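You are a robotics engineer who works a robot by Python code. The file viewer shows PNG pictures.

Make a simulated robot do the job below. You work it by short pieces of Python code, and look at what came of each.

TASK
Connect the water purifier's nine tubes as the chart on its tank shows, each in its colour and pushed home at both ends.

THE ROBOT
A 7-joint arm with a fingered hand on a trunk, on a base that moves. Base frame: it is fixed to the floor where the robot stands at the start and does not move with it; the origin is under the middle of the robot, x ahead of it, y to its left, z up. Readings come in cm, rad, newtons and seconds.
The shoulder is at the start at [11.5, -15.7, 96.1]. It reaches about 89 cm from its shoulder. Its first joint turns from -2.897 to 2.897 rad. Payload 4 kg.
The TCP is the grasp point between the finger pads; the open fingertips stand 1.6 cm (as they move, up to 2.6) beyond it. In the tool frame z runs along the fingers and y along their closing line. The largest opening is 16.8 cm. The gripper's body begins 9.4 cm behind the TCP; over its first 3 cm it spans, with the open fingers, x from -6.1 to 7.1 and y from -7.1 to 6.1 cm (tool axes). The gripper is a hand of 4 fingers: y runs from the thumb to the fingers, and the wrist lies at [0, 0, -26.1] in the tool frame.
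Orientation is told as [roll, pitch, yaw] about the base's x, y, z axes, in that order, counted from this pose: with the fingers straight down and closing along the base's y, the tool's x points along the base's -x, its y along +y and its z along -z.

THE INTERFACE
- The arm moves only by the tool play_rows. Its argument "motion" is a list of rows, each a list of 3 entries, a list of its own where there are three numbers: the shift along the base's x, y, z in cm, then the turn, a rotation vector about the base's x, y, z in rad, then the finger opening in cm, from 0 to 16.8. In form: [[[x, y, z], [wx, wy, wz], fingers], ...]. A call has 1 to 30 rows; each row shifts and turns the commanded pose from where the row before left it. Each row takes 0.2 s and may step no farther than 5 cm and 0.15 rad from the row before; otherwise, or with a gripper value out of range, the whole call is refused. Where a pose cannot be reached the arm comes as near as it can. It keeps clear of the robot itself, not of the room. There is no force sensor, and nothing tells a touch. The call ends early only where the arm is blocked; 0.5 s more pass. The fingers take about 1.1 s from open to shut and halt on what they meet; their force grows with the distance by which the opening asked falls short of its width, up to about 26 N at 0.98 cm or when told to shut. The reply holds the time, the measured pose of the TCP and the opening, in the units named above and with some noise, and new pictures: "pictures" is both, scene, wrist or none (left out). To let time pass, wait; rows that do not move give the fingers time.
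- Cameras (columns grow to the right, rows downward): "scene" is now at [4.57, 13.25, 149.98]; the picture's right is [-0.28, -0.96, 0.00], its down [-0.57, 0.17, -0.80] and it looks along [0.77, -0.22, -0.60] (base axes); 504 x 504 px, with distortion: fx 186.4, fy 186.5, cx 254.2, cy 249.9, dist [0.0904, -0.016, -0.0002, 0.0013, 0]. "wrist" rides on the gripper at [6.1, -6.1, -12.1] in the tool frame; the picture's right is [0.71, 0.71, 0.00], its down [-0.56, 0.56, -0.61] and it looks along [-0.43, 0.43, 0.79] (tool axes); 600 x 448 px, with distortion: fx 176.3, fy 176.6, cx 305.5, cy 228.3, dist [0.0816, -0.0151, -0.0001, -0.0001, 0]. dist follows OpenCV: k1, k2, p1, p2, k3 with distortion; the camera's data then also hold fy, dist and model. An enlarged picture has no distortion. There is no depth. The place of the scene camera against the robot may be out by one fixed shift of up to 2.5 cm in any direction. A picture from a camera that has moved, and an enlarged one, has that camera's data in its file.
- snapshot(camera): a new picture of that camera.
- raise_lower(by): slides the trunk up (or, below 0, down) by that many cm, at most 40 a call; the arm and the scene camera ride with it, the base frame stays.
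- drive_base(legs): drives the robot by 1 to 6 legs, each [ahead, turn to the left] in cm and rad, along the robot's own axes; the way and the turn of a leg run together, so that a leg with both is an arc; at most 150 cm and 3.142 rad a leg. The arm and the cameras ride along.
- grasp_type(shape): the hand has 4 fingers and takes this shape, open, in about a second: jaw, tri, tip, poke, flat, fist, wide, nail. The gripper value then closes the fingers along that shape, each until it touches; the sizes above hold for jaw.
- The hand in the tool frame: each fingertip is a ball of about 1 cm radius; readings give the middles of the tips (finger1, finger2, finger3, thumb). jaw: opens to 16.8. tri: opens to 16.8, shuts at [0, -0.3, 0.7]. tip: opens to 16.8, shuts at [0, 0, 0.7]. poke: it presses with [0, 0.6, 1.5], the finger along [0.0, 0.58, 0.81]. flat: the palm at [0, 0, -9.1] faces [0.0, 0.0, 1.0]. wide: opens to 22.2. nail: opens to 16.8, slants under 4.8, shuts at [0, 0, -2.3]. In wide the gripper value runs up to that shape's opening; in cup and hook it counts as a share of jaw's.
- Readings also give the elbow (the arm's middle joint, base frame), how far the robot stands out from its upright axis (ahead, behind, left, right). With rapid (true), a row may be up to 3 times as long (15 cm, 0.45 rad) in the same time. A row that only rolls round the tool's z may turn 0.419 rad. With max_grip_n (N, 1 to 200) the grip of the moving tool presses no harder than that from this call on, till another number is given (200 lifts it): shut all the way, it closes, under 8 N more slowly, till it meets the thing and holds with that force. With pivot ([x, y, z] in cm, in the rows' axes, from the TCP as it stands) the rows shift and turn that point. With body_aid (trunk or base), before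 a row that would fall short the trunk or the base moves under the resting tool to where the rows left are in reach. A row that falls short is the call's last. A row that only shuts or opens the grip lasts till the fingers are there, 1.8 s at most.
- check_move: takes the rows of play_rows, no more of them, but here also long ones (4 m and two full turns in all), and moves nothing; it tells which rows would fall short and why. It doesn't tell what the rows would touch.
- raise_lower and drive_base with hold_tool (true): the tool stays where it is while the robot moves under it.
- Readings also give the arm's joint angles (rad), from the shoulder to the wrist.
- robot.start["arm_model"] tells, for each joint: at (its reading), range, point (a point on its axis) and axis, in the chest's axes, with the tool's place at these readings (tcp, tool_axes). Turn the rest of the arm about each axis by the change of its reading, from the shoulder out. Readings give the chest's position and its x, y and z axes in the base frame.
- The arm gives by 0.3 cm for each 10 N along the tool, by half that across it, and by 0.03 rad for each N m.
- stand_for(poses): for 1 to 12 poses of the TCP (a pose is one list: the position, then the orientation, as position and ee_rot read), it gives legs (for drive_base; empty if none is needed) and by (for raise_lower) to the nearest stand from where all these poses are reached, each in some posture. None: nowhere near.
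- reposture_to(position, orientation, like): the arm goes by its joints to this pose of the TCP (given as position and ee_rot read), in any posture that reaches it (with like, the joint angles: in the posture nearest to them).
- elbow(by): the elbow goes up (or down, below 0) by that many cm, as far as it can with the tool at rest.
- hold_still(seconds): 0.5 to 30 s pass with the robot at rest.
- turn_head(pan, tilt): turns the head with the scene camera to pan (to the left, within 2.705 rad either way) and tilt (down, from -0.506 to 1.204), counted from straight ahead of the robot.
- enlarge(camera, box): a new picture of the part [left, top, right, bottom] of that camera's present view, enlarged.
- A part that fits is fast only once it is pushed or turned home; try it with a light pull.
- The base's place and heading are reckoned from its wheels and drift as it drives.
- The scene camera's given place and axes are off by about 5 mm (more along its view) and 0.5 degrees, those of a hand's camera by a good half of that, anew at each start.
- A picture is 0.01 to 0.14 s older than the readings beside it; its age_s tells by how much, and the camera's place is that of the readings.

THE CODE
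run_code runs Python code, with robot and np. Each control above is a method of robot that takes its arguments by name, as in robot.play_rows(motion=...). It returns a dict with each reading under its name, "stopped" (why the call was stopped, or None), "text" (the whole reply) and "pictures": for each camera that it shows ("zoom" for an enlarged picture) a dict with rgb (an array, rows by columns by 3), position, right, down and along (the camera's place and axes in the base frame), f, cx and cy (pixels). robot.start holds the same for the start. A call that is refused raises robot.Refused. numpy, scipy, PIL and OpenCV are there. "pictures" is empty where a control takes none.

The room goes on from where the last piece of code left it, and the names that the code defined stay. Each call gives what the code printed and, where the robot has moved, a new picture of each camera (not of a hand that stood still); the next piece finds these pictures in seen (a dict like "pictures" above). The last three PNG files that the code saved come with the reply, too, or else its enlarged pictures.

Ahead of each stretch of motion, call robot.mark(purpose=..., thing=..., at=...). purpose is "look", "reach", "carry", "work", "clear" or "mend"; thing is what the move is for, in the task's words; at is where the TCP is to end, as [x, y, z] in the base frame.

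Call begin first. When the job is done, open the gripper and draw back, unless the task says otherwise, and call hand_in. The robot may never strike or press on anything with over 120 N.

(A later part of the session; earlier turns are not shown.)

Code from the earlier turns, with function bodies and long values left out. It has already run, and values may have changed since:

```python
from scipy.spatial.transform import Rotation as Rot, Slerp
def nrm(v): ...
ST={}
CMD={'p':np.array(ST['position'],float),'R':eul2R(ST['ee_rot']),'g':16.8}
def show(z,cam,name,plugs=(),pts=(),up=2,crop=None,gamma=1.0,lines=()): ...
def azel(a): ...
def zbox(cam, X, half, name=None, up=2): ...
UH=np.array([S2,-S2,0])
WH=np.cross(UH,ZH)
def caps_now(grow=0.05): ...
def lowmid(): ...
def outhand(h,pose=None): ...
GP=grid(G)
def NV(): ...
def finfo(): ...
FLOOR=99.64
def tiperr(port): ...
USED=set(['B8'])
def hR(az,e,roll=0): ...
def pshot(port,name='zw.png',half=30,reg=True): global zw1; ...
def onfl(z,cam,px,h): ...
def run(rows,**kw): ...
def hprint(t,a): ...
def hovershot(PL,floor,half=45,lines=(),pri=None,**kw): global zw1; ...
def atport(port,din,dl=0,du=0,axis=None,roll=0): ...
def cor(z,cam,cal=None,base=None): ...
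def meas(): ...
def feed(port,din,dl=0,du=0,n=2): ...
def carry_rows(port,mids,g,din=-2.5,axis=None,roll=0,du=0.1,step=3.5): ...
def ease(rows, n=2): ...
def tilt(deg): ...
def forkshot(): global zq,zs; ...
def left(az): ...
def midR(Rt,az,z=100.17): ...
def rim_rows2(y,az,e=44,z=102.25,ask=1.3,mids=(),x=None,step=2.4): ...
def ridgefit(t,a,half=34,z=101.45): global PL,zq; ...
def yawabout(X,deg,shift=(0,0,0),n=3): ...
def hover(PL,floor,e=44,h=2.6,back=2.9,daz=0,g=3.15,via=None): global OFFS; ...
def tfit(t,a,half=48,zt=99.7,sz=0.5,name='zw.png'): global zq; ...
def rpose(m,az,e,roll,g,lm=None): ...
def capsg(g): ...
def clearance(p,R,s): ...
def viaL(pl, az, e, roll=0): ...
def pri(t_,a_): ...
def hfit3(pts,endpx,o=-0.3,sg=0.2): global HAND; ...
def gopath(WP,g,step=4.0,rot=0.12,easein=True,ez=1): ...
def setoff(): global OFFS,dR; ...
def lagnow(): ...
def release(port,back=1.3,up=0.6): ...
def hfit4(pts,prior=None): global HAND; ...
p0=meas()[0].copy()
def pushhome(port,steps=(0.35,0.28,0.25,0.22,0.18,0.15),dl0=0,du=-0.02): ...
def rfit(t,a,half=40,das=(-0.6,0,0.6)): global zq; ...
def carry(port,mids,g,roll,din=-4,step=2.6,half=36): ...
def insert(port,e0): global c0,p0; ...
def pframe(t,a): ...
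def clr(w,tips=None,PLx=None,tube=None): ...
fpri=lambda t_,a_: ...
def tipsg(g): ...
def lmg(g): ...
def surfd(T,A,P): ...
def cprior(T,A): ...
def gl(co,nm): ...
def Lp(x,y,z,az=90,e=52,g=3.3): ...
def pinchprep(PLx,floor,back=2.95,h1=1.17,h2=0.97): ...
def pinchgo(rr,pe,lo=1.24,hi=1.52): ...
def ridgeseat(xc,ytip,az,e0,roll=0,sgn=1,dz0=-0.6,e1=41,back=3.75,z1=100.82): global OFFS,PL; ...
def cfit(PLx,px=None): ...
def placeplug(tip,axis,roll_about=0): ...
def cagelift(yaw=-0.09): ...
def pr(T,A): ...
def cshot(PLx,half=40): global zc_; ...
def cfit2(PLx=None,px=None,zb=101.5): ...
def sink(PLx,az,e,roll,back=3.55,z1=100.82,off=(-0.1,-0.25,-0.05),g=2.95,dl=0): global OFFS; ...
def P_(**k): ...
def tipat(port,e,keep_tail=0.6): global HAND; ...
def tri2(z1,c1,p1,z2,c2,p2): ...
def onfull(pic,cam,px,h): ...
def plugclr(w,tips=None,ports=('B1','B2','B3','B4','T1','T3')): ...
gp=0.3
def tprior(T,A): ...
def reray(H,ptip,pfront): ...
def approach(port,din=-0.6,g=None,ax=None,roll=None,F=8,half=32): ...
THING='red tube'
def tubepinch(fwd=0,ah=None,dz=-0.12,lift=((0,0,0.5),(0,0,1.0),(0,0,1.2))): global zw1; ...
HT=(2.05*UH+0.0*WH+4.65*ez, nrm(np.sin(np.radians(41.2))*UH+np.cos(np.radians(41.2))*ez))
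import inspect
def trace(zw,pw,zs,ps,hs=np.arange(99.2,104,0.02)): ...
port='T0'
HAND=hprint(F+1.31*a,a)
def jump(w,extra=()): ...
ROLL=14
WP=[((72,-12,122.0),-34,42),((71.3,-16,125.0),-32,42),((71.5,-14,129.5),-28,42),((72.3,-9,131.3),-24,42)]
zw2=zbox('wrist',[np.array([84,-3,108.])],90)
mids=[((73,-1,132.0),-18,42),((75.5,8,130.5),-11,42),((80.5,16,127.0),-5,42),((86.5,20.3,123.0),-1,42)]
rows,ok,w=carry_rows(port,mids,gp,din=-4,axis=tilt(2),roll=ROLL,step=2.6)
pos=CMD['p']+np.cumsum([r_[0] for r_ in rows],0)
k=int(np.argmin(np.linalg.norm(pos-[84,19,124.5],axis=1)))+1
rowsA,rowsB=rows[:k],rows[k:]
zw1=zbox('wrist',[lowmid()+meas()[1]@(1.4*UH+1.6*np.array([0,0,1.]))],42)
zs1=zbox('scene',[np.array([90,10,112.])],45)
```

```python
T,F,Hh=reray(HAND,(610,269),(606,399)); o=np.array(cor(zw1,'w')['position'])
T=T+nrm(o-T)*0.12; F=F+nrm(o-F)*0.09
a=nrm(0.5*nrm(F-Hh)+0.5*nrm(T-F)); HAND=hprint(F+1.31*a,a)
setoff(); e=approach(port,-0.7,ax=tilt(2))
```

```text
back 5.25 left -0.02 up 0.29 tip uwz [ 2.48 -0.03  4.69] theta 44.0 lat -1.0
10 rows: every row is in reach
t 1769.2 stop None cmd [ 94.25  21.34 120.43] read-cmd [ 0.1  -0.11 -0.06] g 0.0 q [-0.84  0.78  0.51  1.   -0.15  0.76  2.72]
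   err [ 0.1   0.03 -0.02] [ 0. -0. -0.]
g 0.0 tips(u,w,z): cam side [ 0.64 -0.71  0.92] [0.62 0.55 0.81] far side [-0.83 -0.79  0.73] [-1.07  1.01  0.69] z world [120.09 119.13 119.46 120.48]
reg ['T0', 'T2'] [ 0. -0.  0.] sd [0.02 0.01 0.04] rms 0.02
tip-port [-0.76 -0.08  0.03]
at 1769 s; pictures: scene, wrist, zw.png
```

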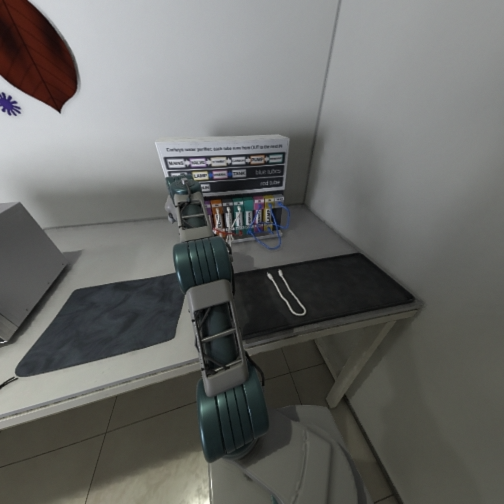

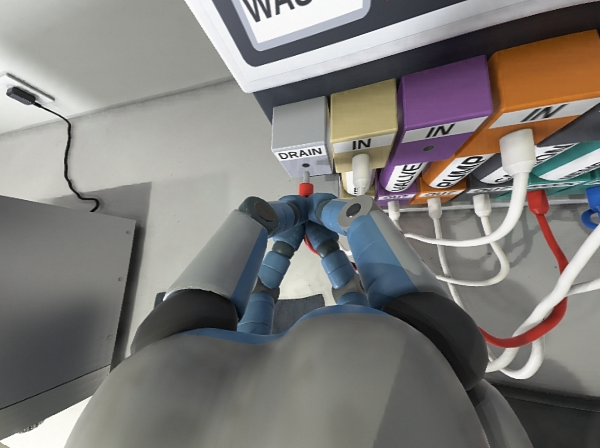

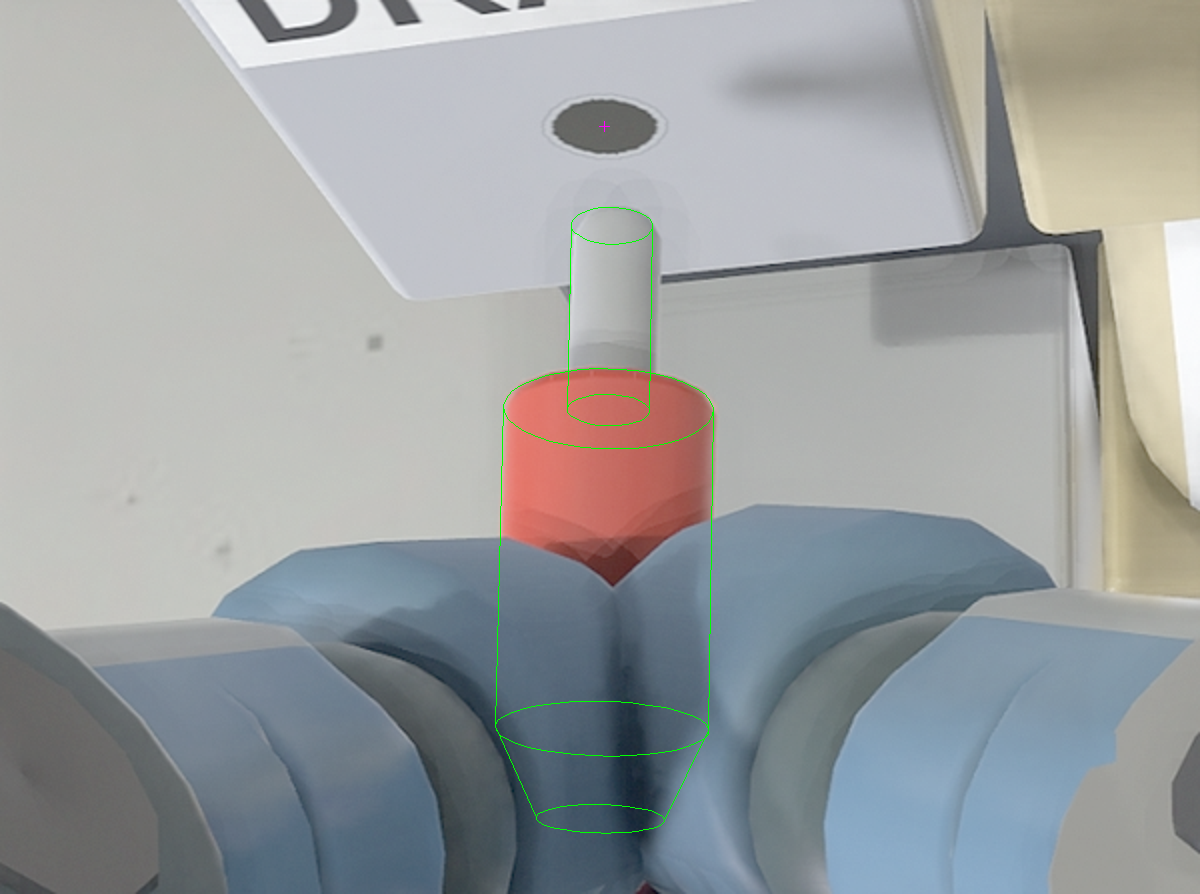

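```python
T,F,Hh=reray(HAND,(615.5,225),(610.5,408)); a=nrm(0.5*nrm(F-Hh)+0.5*nrm(T-F)); HAND=hprint(F+1.31*a,a)
ok=insert(port,tiperr(port)); print(ok); finfo()
if ok: pshot(port,half=28,reg=False)
```

```text
back 5.27 left -0.03 up 0.28 tip uwz [ 2.5  -0.05  4.69] theta 44.0 lat -1.3
tip [-0.05  0.01 -0.06] lag [ 0.16  0.04 -0.05] g 0.0
   cmd 0.64 adv 0.69
tip [ 0.36 -0.02 -0.11] lag [ 0.17  0.02 -0.13] g 0.0
   cmd 1.04 adv 1.11
tip [ 0.62  0.01 -0.2 ] lag [ 0.01  0.05 -0.18] g 0.0
   cmd 1.46 adv 1.37
True
g 0.0 tips(u,w,z): cam side [ 0.64 -0.71  0.92] [0.62 0.55 0.81] far side [-0.83 -0.79  0.73] [-1.07  1.01  0.69] z world [119.88 118.92 119.25 120.27]
tip-port [ 0.62  0.01 -0.2 ]
at 1771 s; pictures: scene, wrist, zw.png
```

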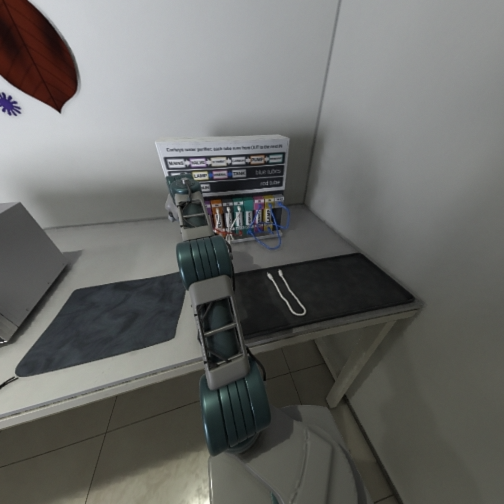

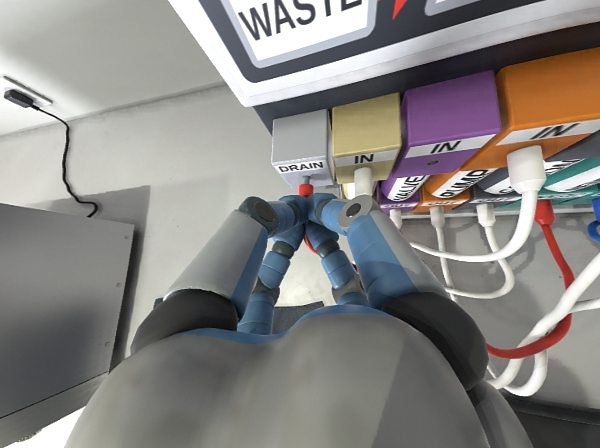

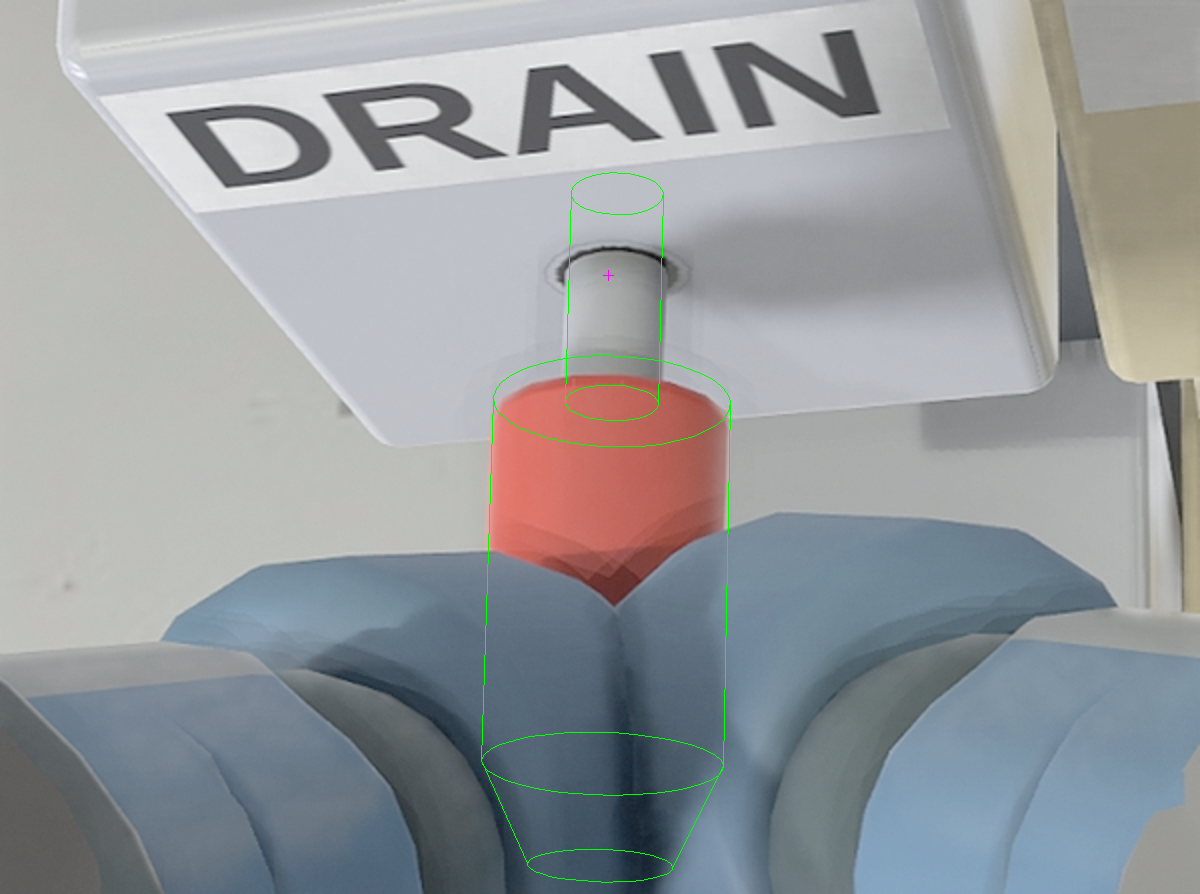

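```python
for d in (0.3,0.28,0.25,0.25,0.2):
    e_=feed(port,d,0,0.0,n=1); f=np.array(ST['fingertips']); wl=(abs(f[1]@WH)+abs(f[2]@WH))/2; print('   wl %.2f lag %.2f'%(wl,lagnow()))
    if wl<0.85 or lagnow()>0.75: break
finfo(); pshot(port,half=28,reg=False)
```

```text
tip [ 0.9   0.03 -0.16] lag [-0.    0.06 -0.13] g 0.0
   cmd 1.76 adv 1.65
   wl 0.90 lag 0.11
tip [ 1.05 -0.05 -0.11] lag [-0.14 -0.01 -0.08] g 0.0
   cmd 2.04 adv 1.80
   wl 0.90 lag 0.24
tip [1.11 0.1  0.07] lag [-0.32  0.14  0.11] g 0.0
   cmd 2.29 adv 1.86
   wl 0.94 lag 0.43
tip [1.25 0.17 0.03] lag [-0.42  0.19  0.07] g 0.0
   cmd 2.54 adv 2.01
   wl 0.94 lag 0.54
reg: no holes
tip [1.35 0.17 0.05] lag [-0.53  0.2   0.1 ] g 0.0
   cmd 2.74 adv 2.10
   wl 0.94 lag 0.64
g 0.0 tips(u,w,z): cam side [ 0.64 -0.71  0.92] [0.62 0.55 0.81] far side [-0.82 -0.88  0.81] [-1.07  1.01  0.69] z world [120.16 119.14 119.52 120.53]
tip-port [1.35 0.17 0.05]
at 1774 s; pictures: scene, wrist, zw.png
```

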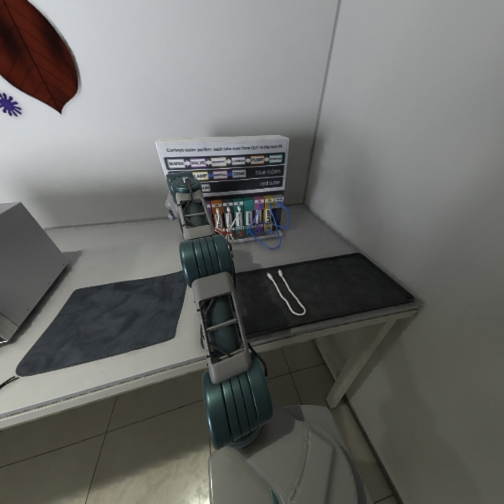

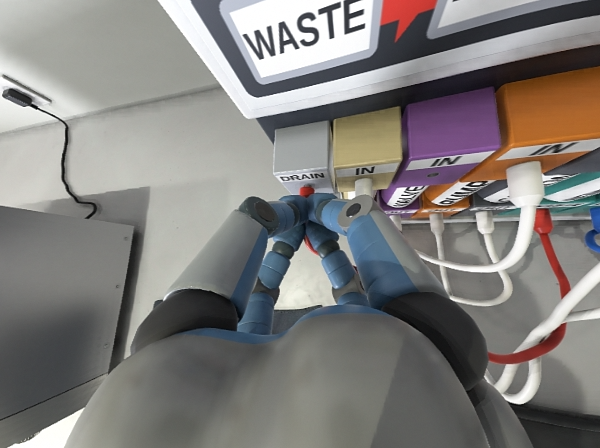

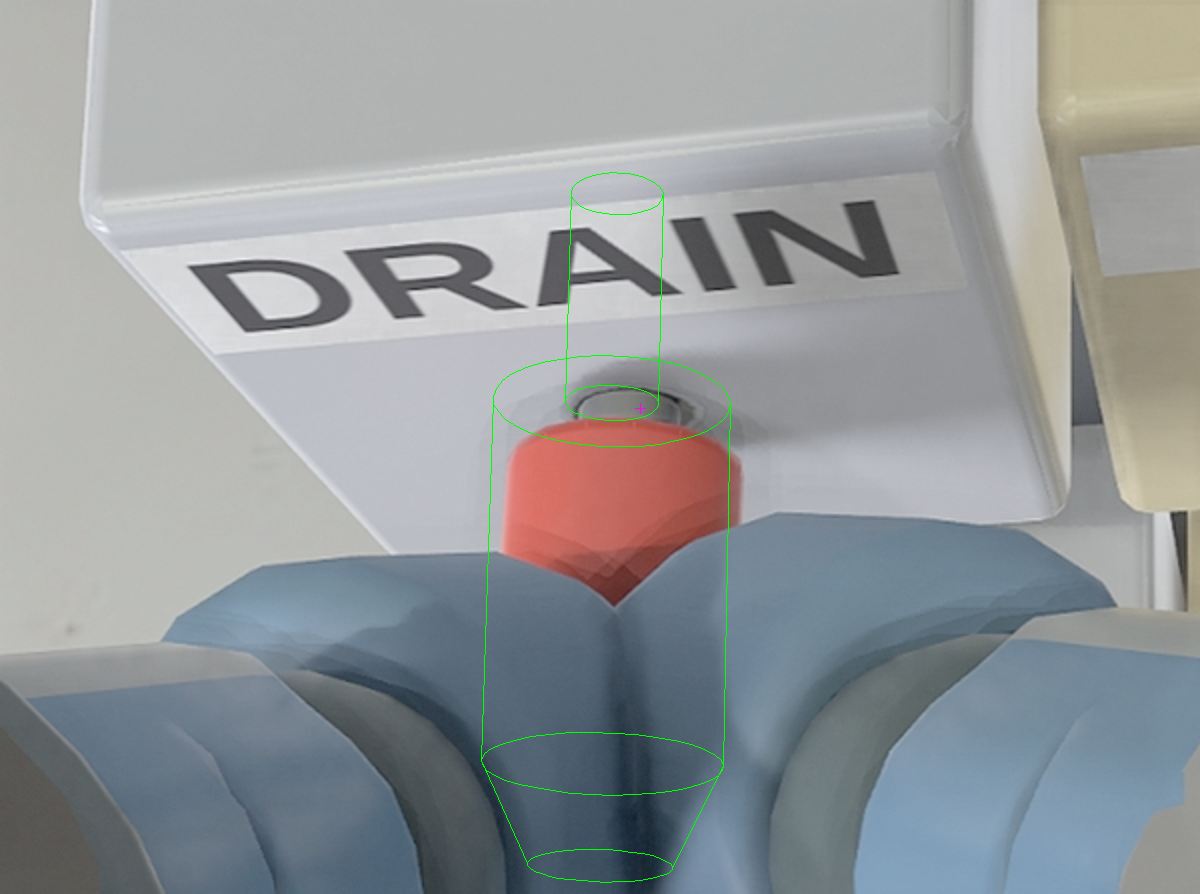

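```python
prev=(meas()[0]-p0)@NV()
for d in (0.2,0.17,0.15):
    e_=feed(port,d,-0.05,-0.03,n=1); f=np.array(ST['fingertips']); wl=(abs(f[1]@WH)+abs(f[2]@WH))/2; adv=(meas()[0]-p0)@NV(); print('   wl %.2f lag %.2f'%(wl,lagnow()))
    if wl<0.85 or lagnow()>0.95 or adv-prev>0.3: break
    prev=adv
finfo(); pshot(port,half=28,reg=False)
```

```text
reg: no holes
tip [ 1.76  0.06 -0.04] lag [-0.32  0.13  0.04] g 0.0
   cmd 2.94 adv 2.51
   wl 0.94 lag 0.43
g 0.0 tips(u,w,z): cam side [ 0.64 -0.71  0.92] [0.62 0.55 0.81] far side [-0.82 -0.88  0.81] [-1.07  1.01  0.69] z world [120.07 119.05 119.43 120.45]
tip-port [ 1.76  0.06 -0.04]
at 1775 s; pictures: scene, wrist, zw.png
```

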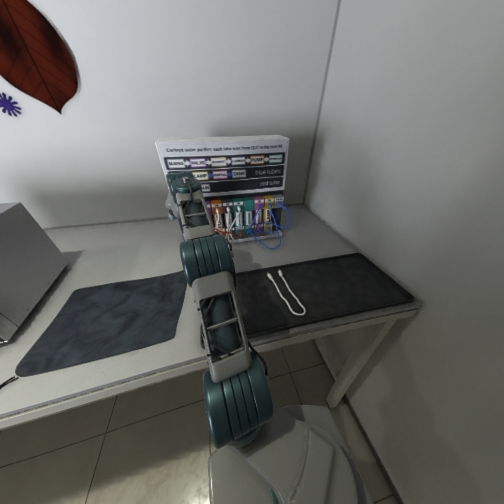

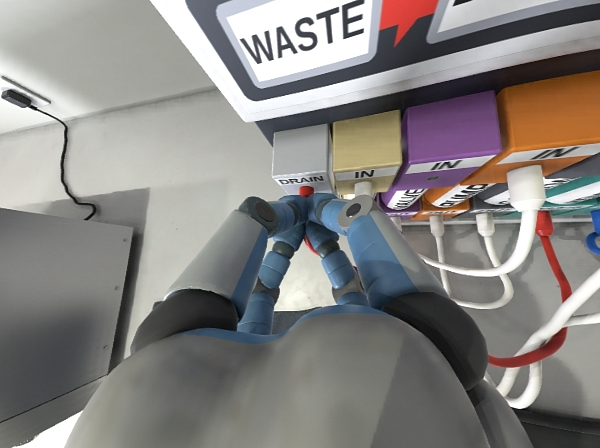

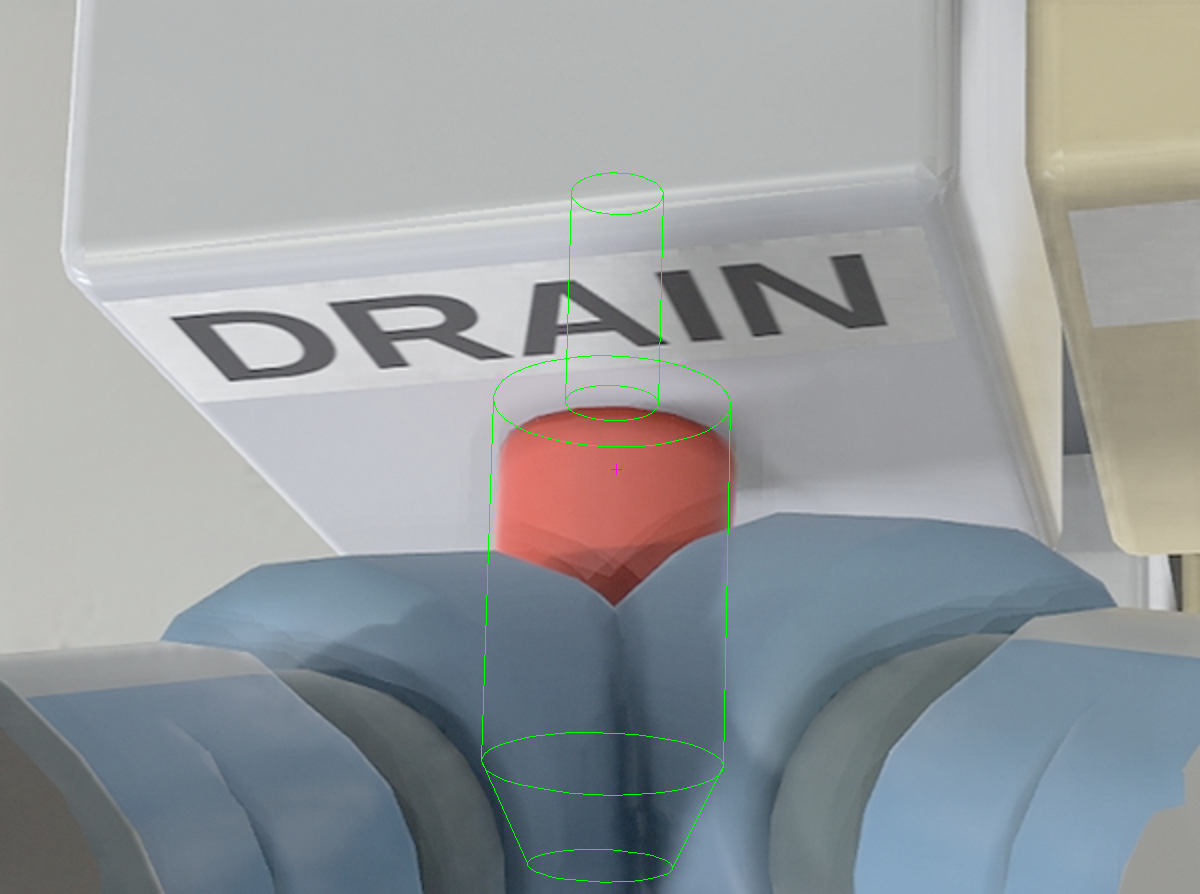

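```python
e_=feed(port,0.2,-0.03,0,n=1); e_=feed(port,0.1,0,0,n=1); lg=lagnow(); print(lg)
USED.add(port)
robot.mark(purpose='clear',thing=THING,at=(CMD['p']+[-8,2,6]).tolist())
rows=[[(-NV()*(lg-0.12)).tolist(),[0,0,0],gp],[(-NV()*0.1).tolist(),[0,0,0],2.6],[(-NV()*0.6+[0,0.1,0.8]).tolist(),[0,0,0],2.6],[(-NV()*1.2+[0,0.4,2.0]).tolist(),[0,0,0],2.6]]
run(rows,max_grip_n=8); finfo()
zw1=zbox('wrist',[GP[port]-NV()*2],45); show(zw1,'w','zw.png',[(GP[port]+NV()*1.31,NV())],gamma=0.6)
```

```text
reg: no holes
tip [1.86 0.13 0.03] lag [-0.42  0.22  0.1 ] g 0.0
   cmd 3.14 adv 2.61
reg: no holes
tip [1.87 0.14 0.01] lag [-0.5   0.22  0.09] g 0.0
   cmd 3.24 adv 2.63
0.6140863892453647
t 1776.7 stop None cmd [ 95.1   21.83 123.15] read-cmd [ 0.11 -0.23  0.05] g 2.71 q [-0.78  0.68  0.56  0.82 -0.13  0.89  2.73]
   err [ 0.2  -0.14 -0.07] [-0. -0. -0.]
g 2.71 tips(u,w,z): cam side [ 1.63 -1.63  0.53] [1.58 1.48 0.61] far side [-1.63 -1.61  0.57] [-1.58  1.56  0.69] z world [123.5  121.12 121.89 124.2 ]
at 1777 s; pictures: scene, wrist, zw.png
```

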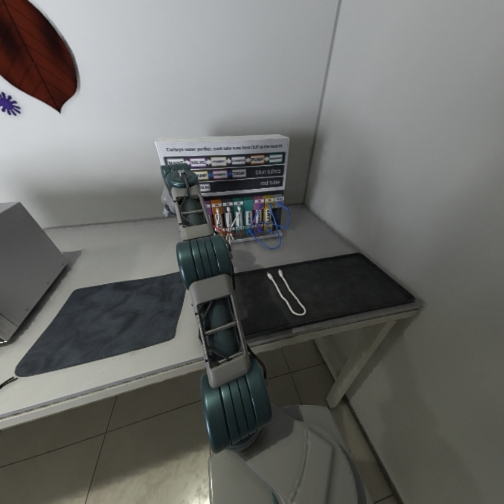

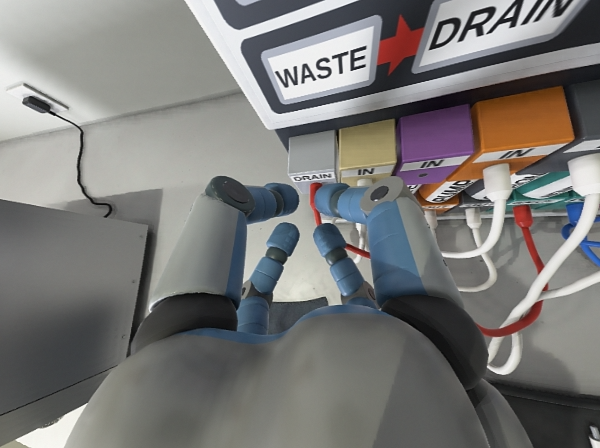

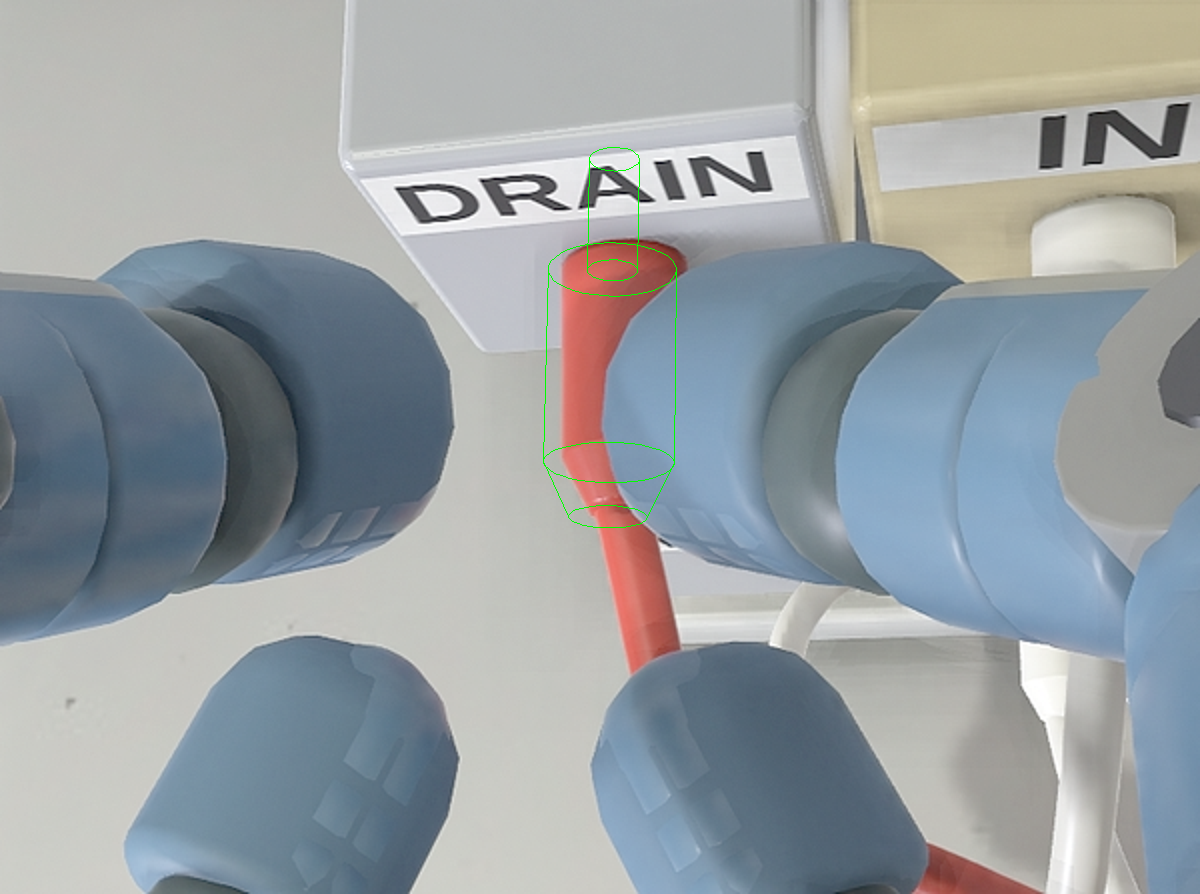

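```python
THING='white tube'
WP=[((90,21,126.0),CMD['R']),((81,14,123.5),hR(2,44))]
rows,ok=gopath(WP,2.6,step=4.0,rot=0.12)
if ok:
    robot.mark(purpose='clear',thing='red tube',at=list(WP[-1][0]))
    run(rows)
zwA=zbox('wrist',[np.array([94,19,110.])],75); show(zwA,'w','zw.png',gamma=0.7)
zsA=zbox('scene',[np.array([64,-12,100.])],45); show(zsA,'s','zs.png',gamma=0.7)
zsB=zbox('scene',[np.array([92,14,110.])],40); show(zsB,'s','zs2.png',gamma=0.7)
```

```text
8 rows: every row is in reach
t 1778.8 stop None cmd [ 81.   14.  123.5] read-cmd [ 0.11 -0.02  0.15] g 2.71 q [-1.03  1.09  0.08  1.44 -0.09  0.82  2.37]
   err [ 0.33 -0.02  0.01] [ 0. -0. -0.]
at 1779 s; pictures: scene, wrist, zw.png, zs.png, zs2.png
```

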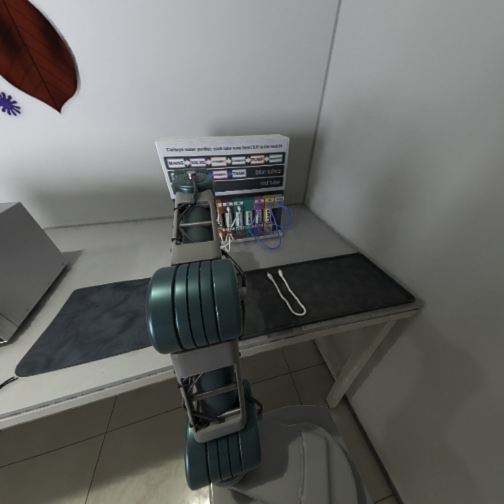

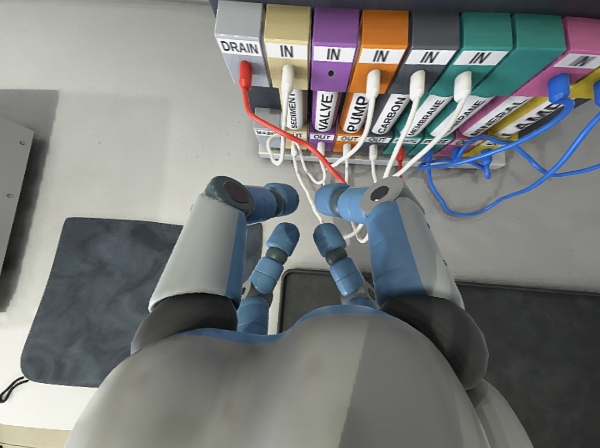

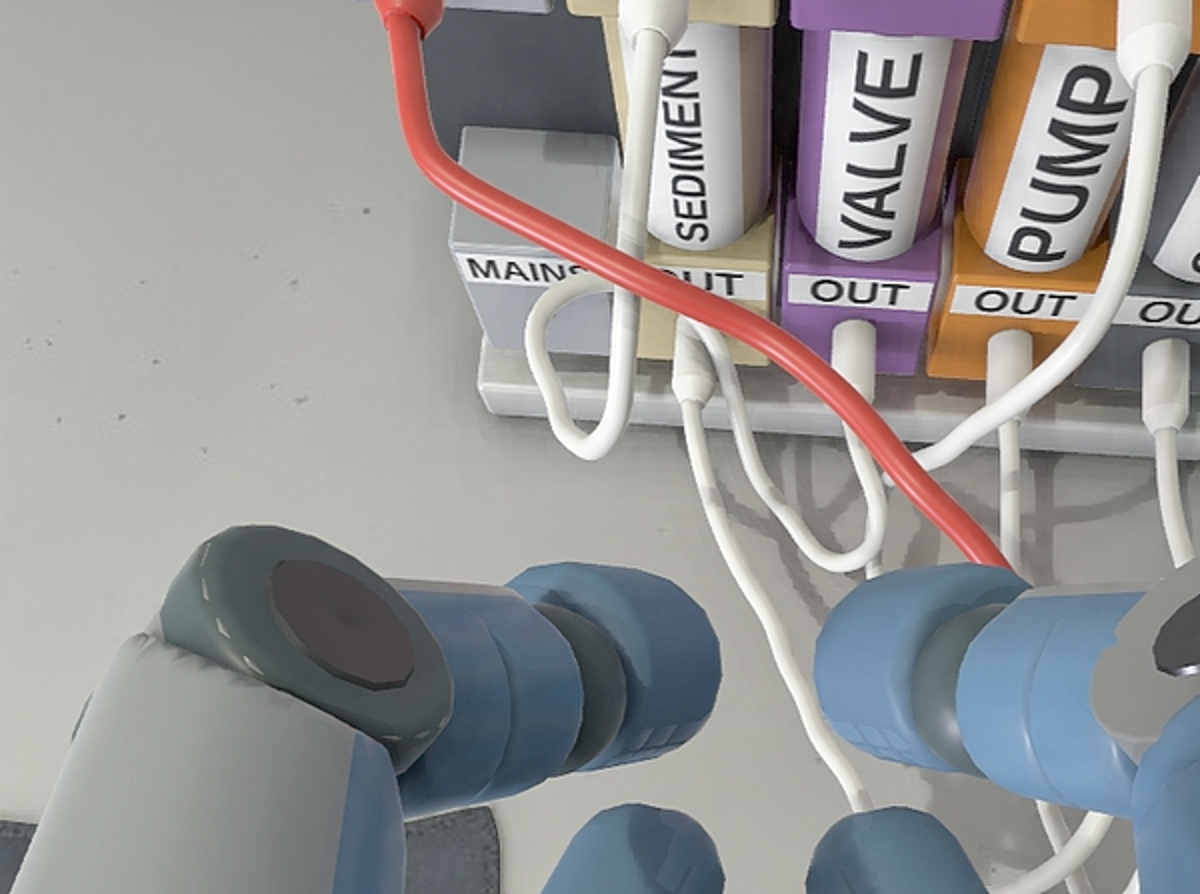

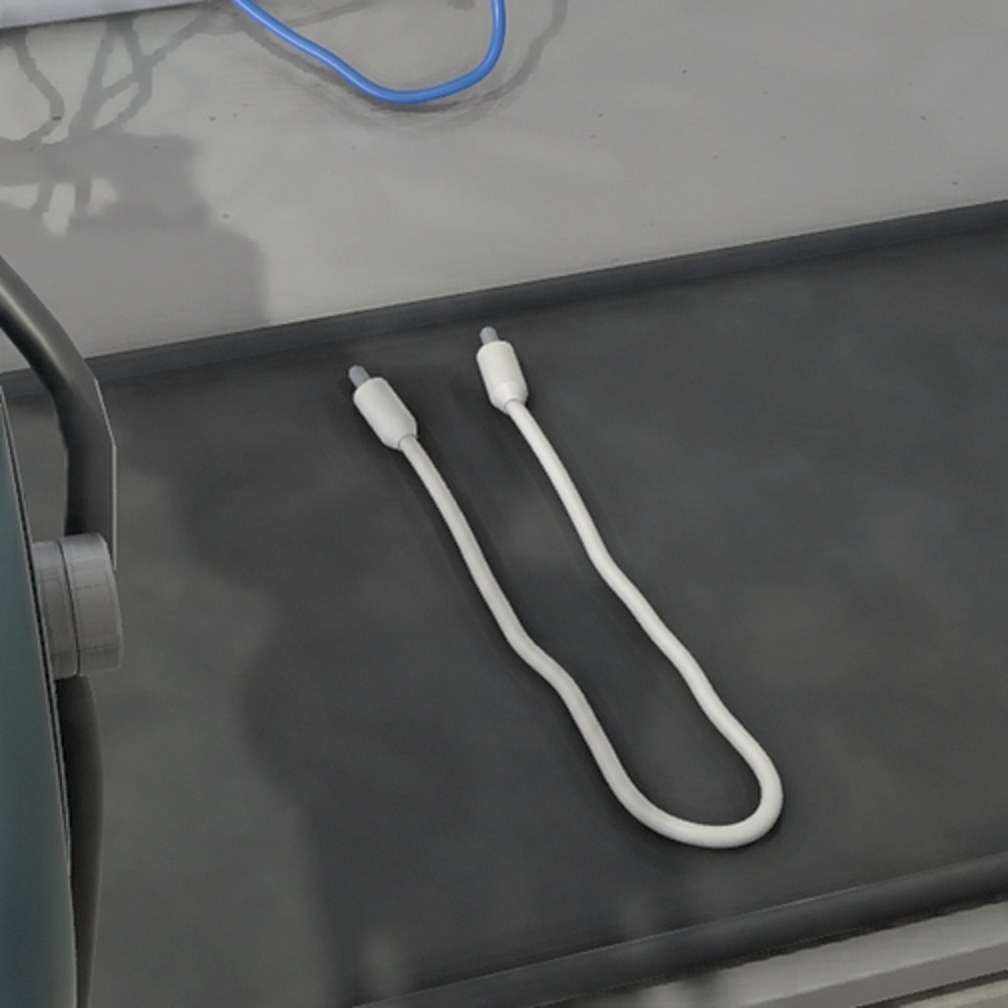

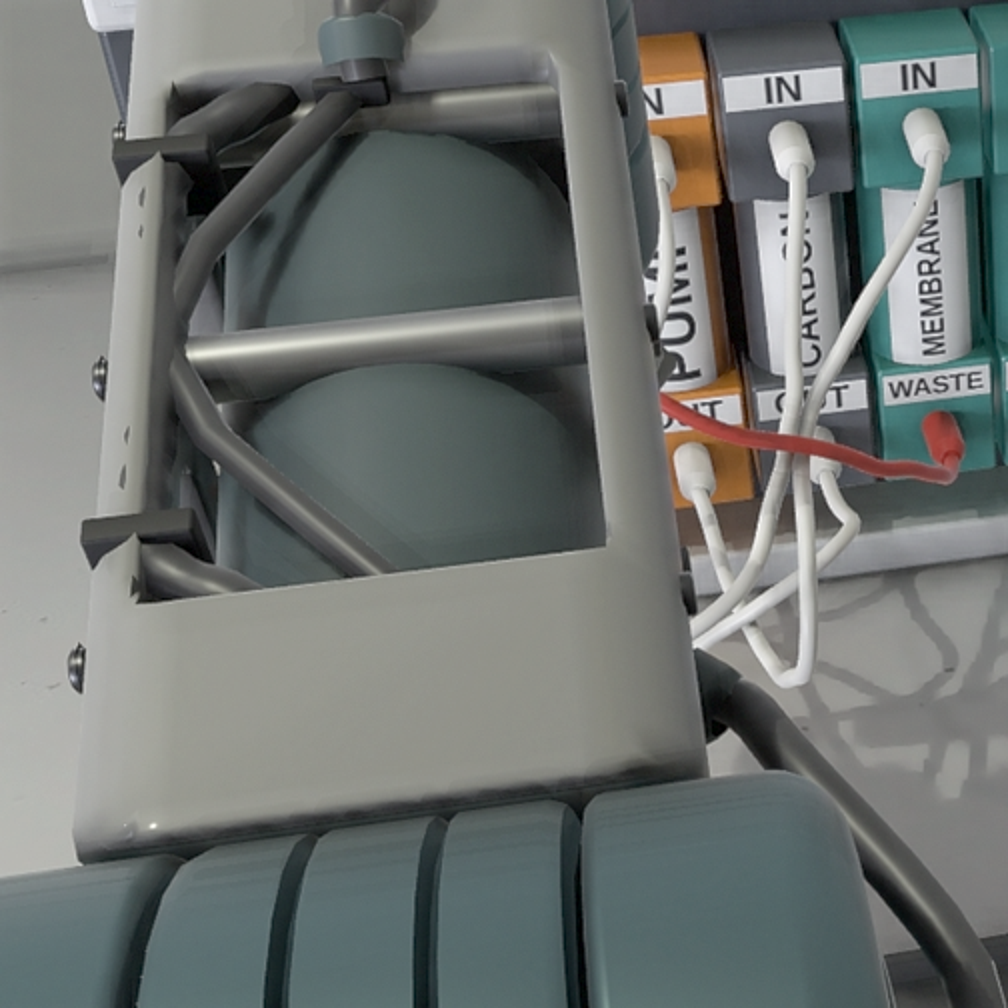

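```python
X=onfl(zsA,'s',[(487,330,100.34),(513,405,100.3),(357,370,100.34),(407,443,100.3)],0); print(X.round(2))
a=nrm((X[0]-X[1])*[1,1,0]); az=np.degrees(np.arctan2(a[1],a[0])); print(az); PL=(X[0],a)
m=X[0]-a*5.3; m[2]=103.3
w=rpose(m,az,49,0,1.5)
WP=[((73,1,117.0),hR(3,46)),(w[0]+[-0.3,1.5,3.5],w[1]),(w[0],w[1])]
rows,ok=gopath(WP,1.5,step=4.5,rot=0.12)
if ok:
    robot.mark(purpose='reach',thing=THING,at=w[0].tolist())
    run(rows); finfo(); print(lowmid())
zsB=zbox('scene',[np.array([93,18,110.])],28); show(zsB,'s','zs2.png',gamma=0.7)
PL=hovershot(PL,FLOOR,half=55); print(PL,azel(PL[1]))
```

```text
[[ 72.84 -14.65 100.34]
 [ 68.81 -14.07 100.3 ]
 [ 72.11  -9.12 100.34]
 [ 68.05  -9.64 100.3 ]]
-8.156483659399337
12 rows: every row is in reach
t 1781.5 stop None cmd [ 67.91 -14.05 104.64] read-cmd [ 0.09  0.13 -0.01] g 1.51 q [-0.81  1.84  0.09  2.06 -0.58  0.41  1.88]
   err [ 0.09  0.15 -0.02] [0.01 0.   0.01]
g 1.51 tips(u,w,z): cam side [ 1.2  -1.17  0.67] [1.2  1.23 0.67] far side [-1.2  -1.21  0.53] [-1.2   1.2   0.69] z world [104.9  103.44 103.32 104.92]
[ 67.5  -13.83 103.38]
fit tip [ 72.89 -14.56 100.33] az,el [-8.2 -1.2] n [48] med 0.58 sd [0.02 0.01 0.06] [0.29 0.91] {}
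score 40.7
back,left,up [ 5.5  -0.05  2.93]
(array([ 72.89, -14.56, 100.33]), array([ 0.99, -0.14, -0.02])) [-0.14 -0.02]
at 1781 s; pictures: scene, wrist, zs2.png, zw.png
```

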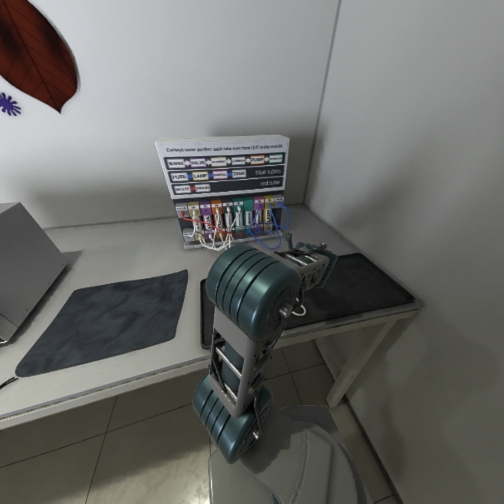

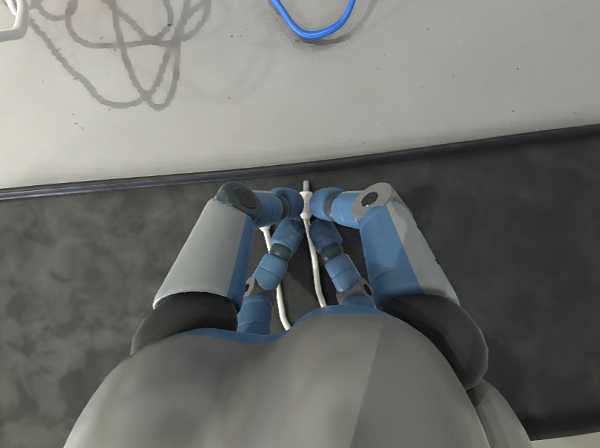

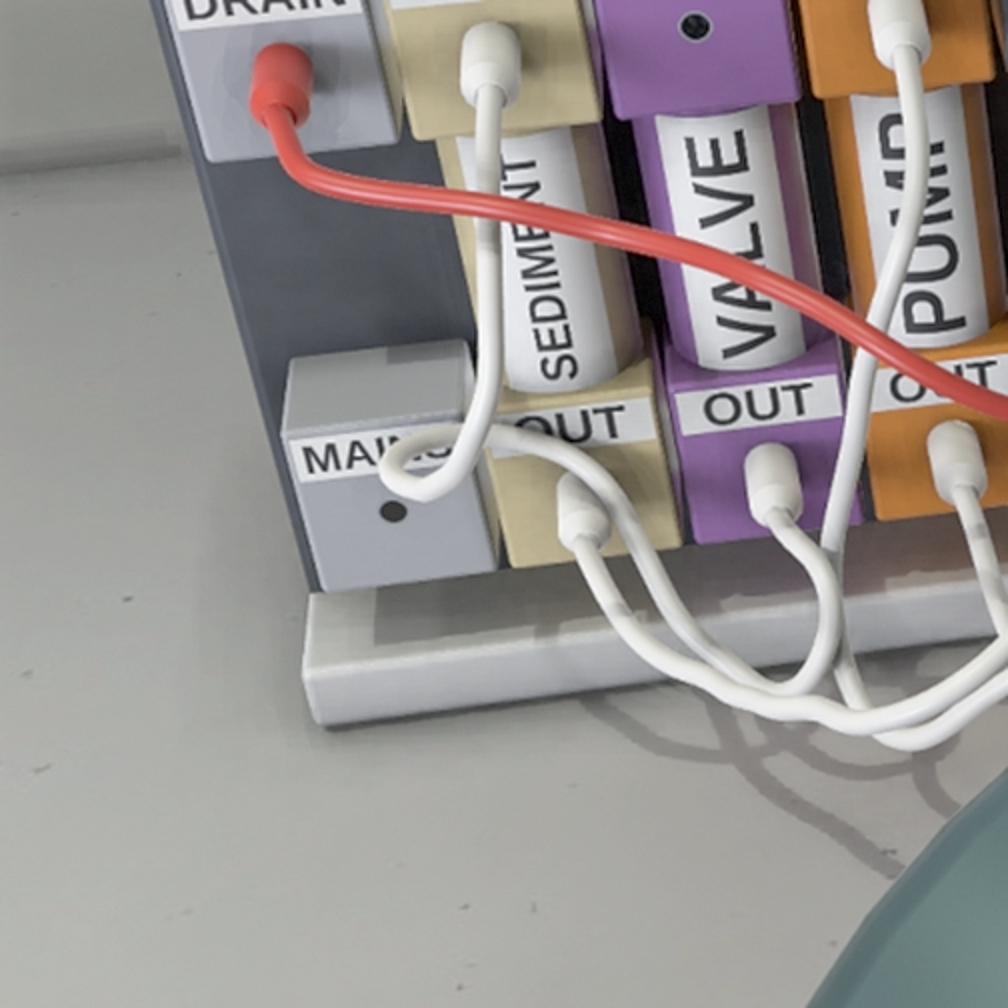

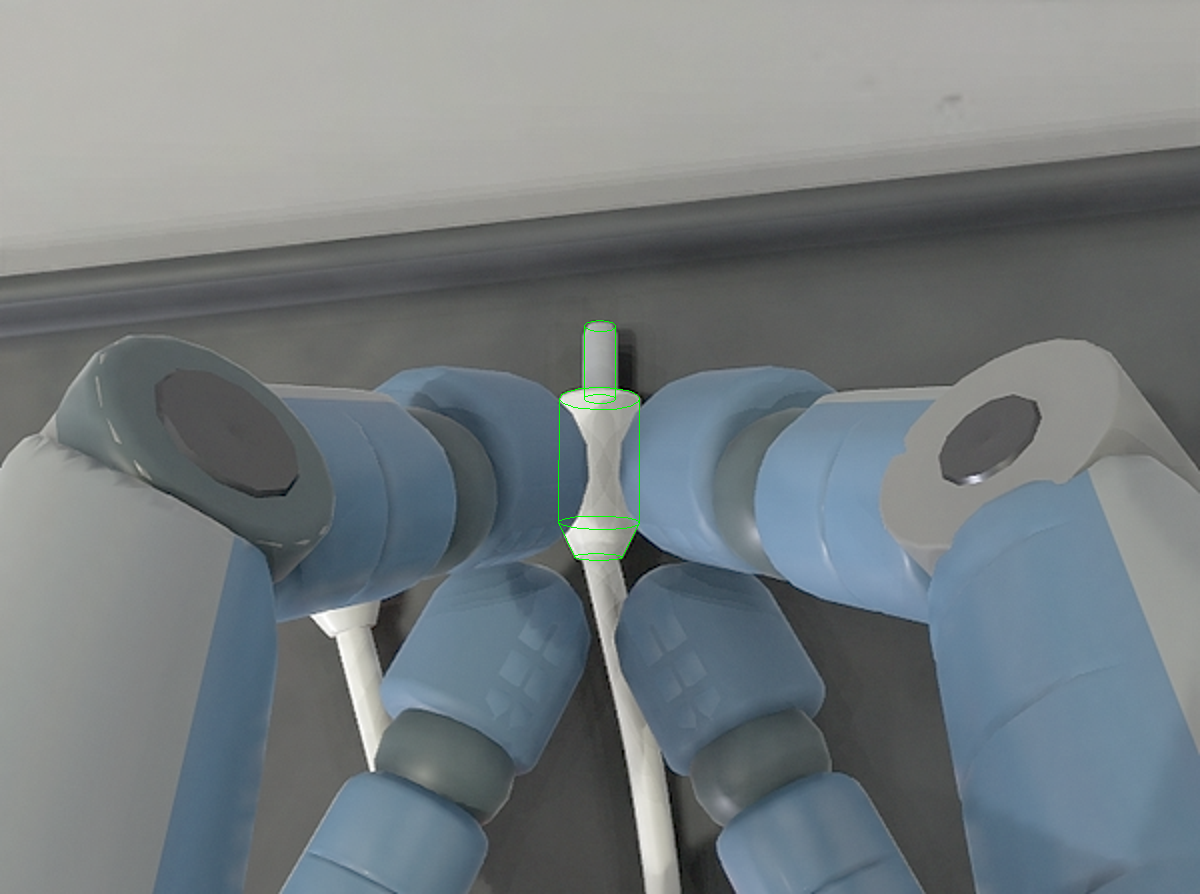

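```python
hs=np.arange(101,120.5,0.05)
D1=trace(zwA,[(650,60),(632,200),(622,340),(612,425)],zsB,[(490,95),(488,380),(470,450),(440,488)],hs)
D2=[tri2(zwA,'w',p_,zsB,'s',q_) for p_,q_ in [((590,452),(427,492)),((534,335),(390,462)),((590,283),(470,432)),((712,338),(585,463)),((835,560),(790,688))]]; print([(x.round(1).tolist(),round(r_,2)) for x,r_ in D2])
D3=trace(zwA,[(725,370),(745,450),(790,520)],zsB,[(580,460),(640,550),(700,650),(790,690)],hs)
RD=trace(zwA,[(405,40),(415,130),(450,185),(550,235),(650,285),(760,335),(850,410),(920,490),(990,560)],zsB,[(280,110),(295,165),(340,190),(500,207),(680,250),(800,300),(930,375),(1005,400)],hs)
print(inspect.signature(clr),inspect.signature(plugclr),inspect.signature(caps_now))
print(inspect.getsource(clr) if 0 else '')
```

```text
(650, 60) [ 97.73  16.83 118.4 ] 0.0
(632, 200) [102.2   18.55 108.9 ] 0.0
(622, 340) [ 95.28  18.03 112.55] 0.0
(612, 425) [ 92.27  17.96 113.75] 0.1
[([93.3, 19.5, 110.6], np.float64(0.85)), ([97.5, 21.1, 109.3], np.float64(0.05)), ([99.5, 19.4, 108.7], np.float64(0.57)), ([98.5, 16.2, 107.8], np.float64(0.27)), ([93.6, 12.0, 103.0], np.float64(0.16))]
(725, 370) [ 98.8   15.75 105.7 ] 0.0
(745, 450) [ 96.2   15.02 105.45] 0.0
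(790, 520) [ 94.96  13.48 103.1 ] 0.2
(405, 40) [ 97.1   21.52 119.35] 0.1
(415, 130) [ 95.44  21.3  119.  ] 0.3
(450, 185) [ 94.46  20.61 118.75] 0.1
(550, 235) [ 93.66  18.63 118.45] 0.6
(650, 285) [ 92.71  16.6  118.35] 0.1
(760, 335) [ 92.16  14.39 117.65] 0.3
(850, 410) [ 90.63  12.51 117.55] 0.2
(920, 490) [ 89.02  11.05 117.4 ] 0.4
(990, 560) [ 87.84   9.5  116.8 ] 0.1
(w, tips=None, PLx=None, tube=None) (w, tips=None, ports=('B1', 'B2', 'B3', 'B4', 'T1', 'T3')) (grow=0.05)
at 1781 s; pictures: none, as the robot has not moved
```

```python
print({k:ST[k] for k in ST if k not in ('pictures','text','fingertips')})
HAND=(HT[0]+0.15*HT[1],HT[1]); port='B0'
def eul(R):
    R0_=np.diag([-1.,1,-1]); return Rot.from_matrix(R@R0_.T).as_euler('xyz')
print(eul(CMD['R']),ST['ee_rot'])
for ro in (-20,-30,-40,-55,-65):
    w=atport(port,2.3,0,0,tilt(1.5),ro); w2=atport(port,-4,5,1,tilt(1.5),ro)
    c=robot.check_move(motion=jump(w)); print(ro,c['text'].split('\n')[0][:260])
    r=robot.stand_for(poses=[list(w[0])+list(eul(w[1])),list(w2[0])+list(eul(w2[1]))]); print('   ',r['text'][:200])
```

```text
{'position': [68.0, -13.92, 104.63], 'ee_rot': [-0.554, 0.479, 2.078], 'gripper_width': 1.51, 'joint angles': [-0.813, 1.838, 0.089, 2.065, -0.583, 0.412, 1.881], 'robot x, y, heading': [13.89, -0.34, 0.012], 'chest position': [14.09, 0.03, 110.59], 'chest axes': [[0.9999, 0.0108, 0.0], [-0.0108, 0.9999, 0.0], [0.0, 0.0, 1.0]], 'elbow': [34.36, 7.24, 136.28], 'shape': 'jaw', 'trunk travel left (down, up)': [-59.0, 0.0], 't': 1781.5}
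[-0.55  0.48  2.07] [-0.554, 0.479, 2.078]
-20 every row is in reach
    legs: [[7.5, 0.0]]
by: 0.0
-30 every row is in reach
    legs: [[7.5, 0.0]]
by: 0.0
-40 would fall short: row 1 (row 1: the arm can't take that pose from this posture; short by 0.4 cm and 0.0 rad; no clear posture reaches the last pose from here; it does with the base 10.0 cm ahead and 0.0 to the left; it does with the tool turned by [0.122, -0.0
    legs: [[7.5, 0.0]]
by: 0.0
-55 would fall short: row 1 (row 1: the arm can't take that pose from this posture; short by 2.7 cm and 0.052 rad; no clear posture reaches the last pose from here; it does with the base 10.0 cm ahead and 0.0 to the left; it does with the tool turned by [0.122, 0.
    legs: [[7.5, 0.0]]
by: 0.0
-65 would fall short: row 1 (row 1: the arm can't take that pose from this posture; short by 3.9 cm and 0.087 rad; no clear posture reaches the last pose from here; it does with the base 10.0 cm ahead and 0.0 to the left; it does with the tool turned by [0.122, 0.
    legs: [[7.5, 0.0]]
by: 0.0
at 1781 s; pictures: scene, wrist
```

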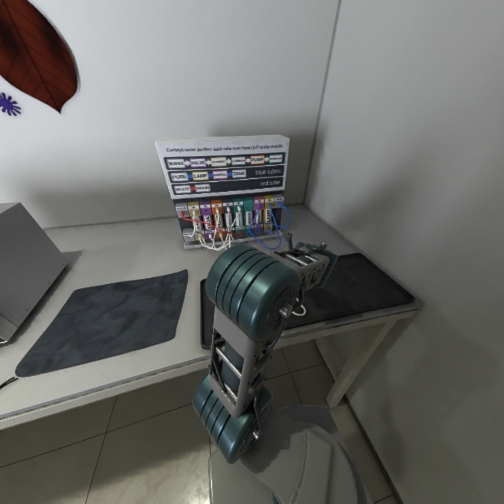

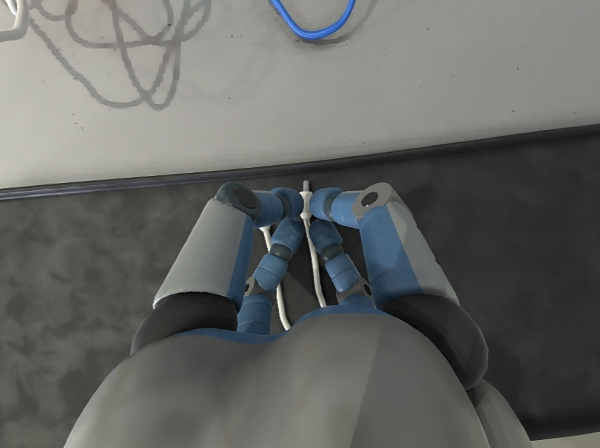

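```python
print([k for k in robot.start]); t_=robot.start['text']; i=t_.find('stands out'); print(t_[:1500])
p_=robot.snapshot(camera='scene')['pictures']['scene']
z=robot.enlarge(camera='scene',box=[130,254,380,504])['pictures']['zoom']; show(z,'s','zs.png',gamma=0.7)
print(onfull(p_,'s',[(200,357),(340,328),(100,388)],99.12) if 0 else '')
print(onfl(z,'s',[(280,440),(800,305)],99.12))
```

```text
['stopped', 'text', 't', 'position', 'ee_rot', 'gripper_width', 'shape', 'fingertips', 'joint angles', 'elbow', 'trunk travel left (down, up)', 'robot x, y, heading', 'stands out', 'chest position', 'chest axes', 'head pan, tilt', 'pictures', 'arm_model']
t: 0.0
position: [29.4, -11.69, 98.8]
ee_rot: [0.0, 0.0, 0.0]
gripper_width: 16.78
shape: jaw
fingertips: [[9.29, -0.05, 0.69], [-0.01, 9.3, 0.71], [-9.3, 0.03, 0.72], [0.0, -9.24, 0.67]]
joint angles: [1.232, -1.456, -0.534, 2.354, 0.0, 1.319, -1.349]
elbow: [1.39, -18.0, 128.62]
trunk travel left (down, up): [-52.5, 6.5]
robot x, y, heading: [0.28, -0.17, -0.003]
stands out: [39.9, 25.5, 26.7, 26.7]
chest position: [0.02, -0.02, 104.21]
chest axes: [[1.0, 0.0, 0.0], [0.0, 1.0, 0.0], [0.0, 0.0, 1.0]]
head pan, tilt: [-0.281, 0.641]

[[ 48.52  19.88  99.12]
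 [ 48.13 -22.1   99.12]]
at 1781 s; pictures: zs.png
```

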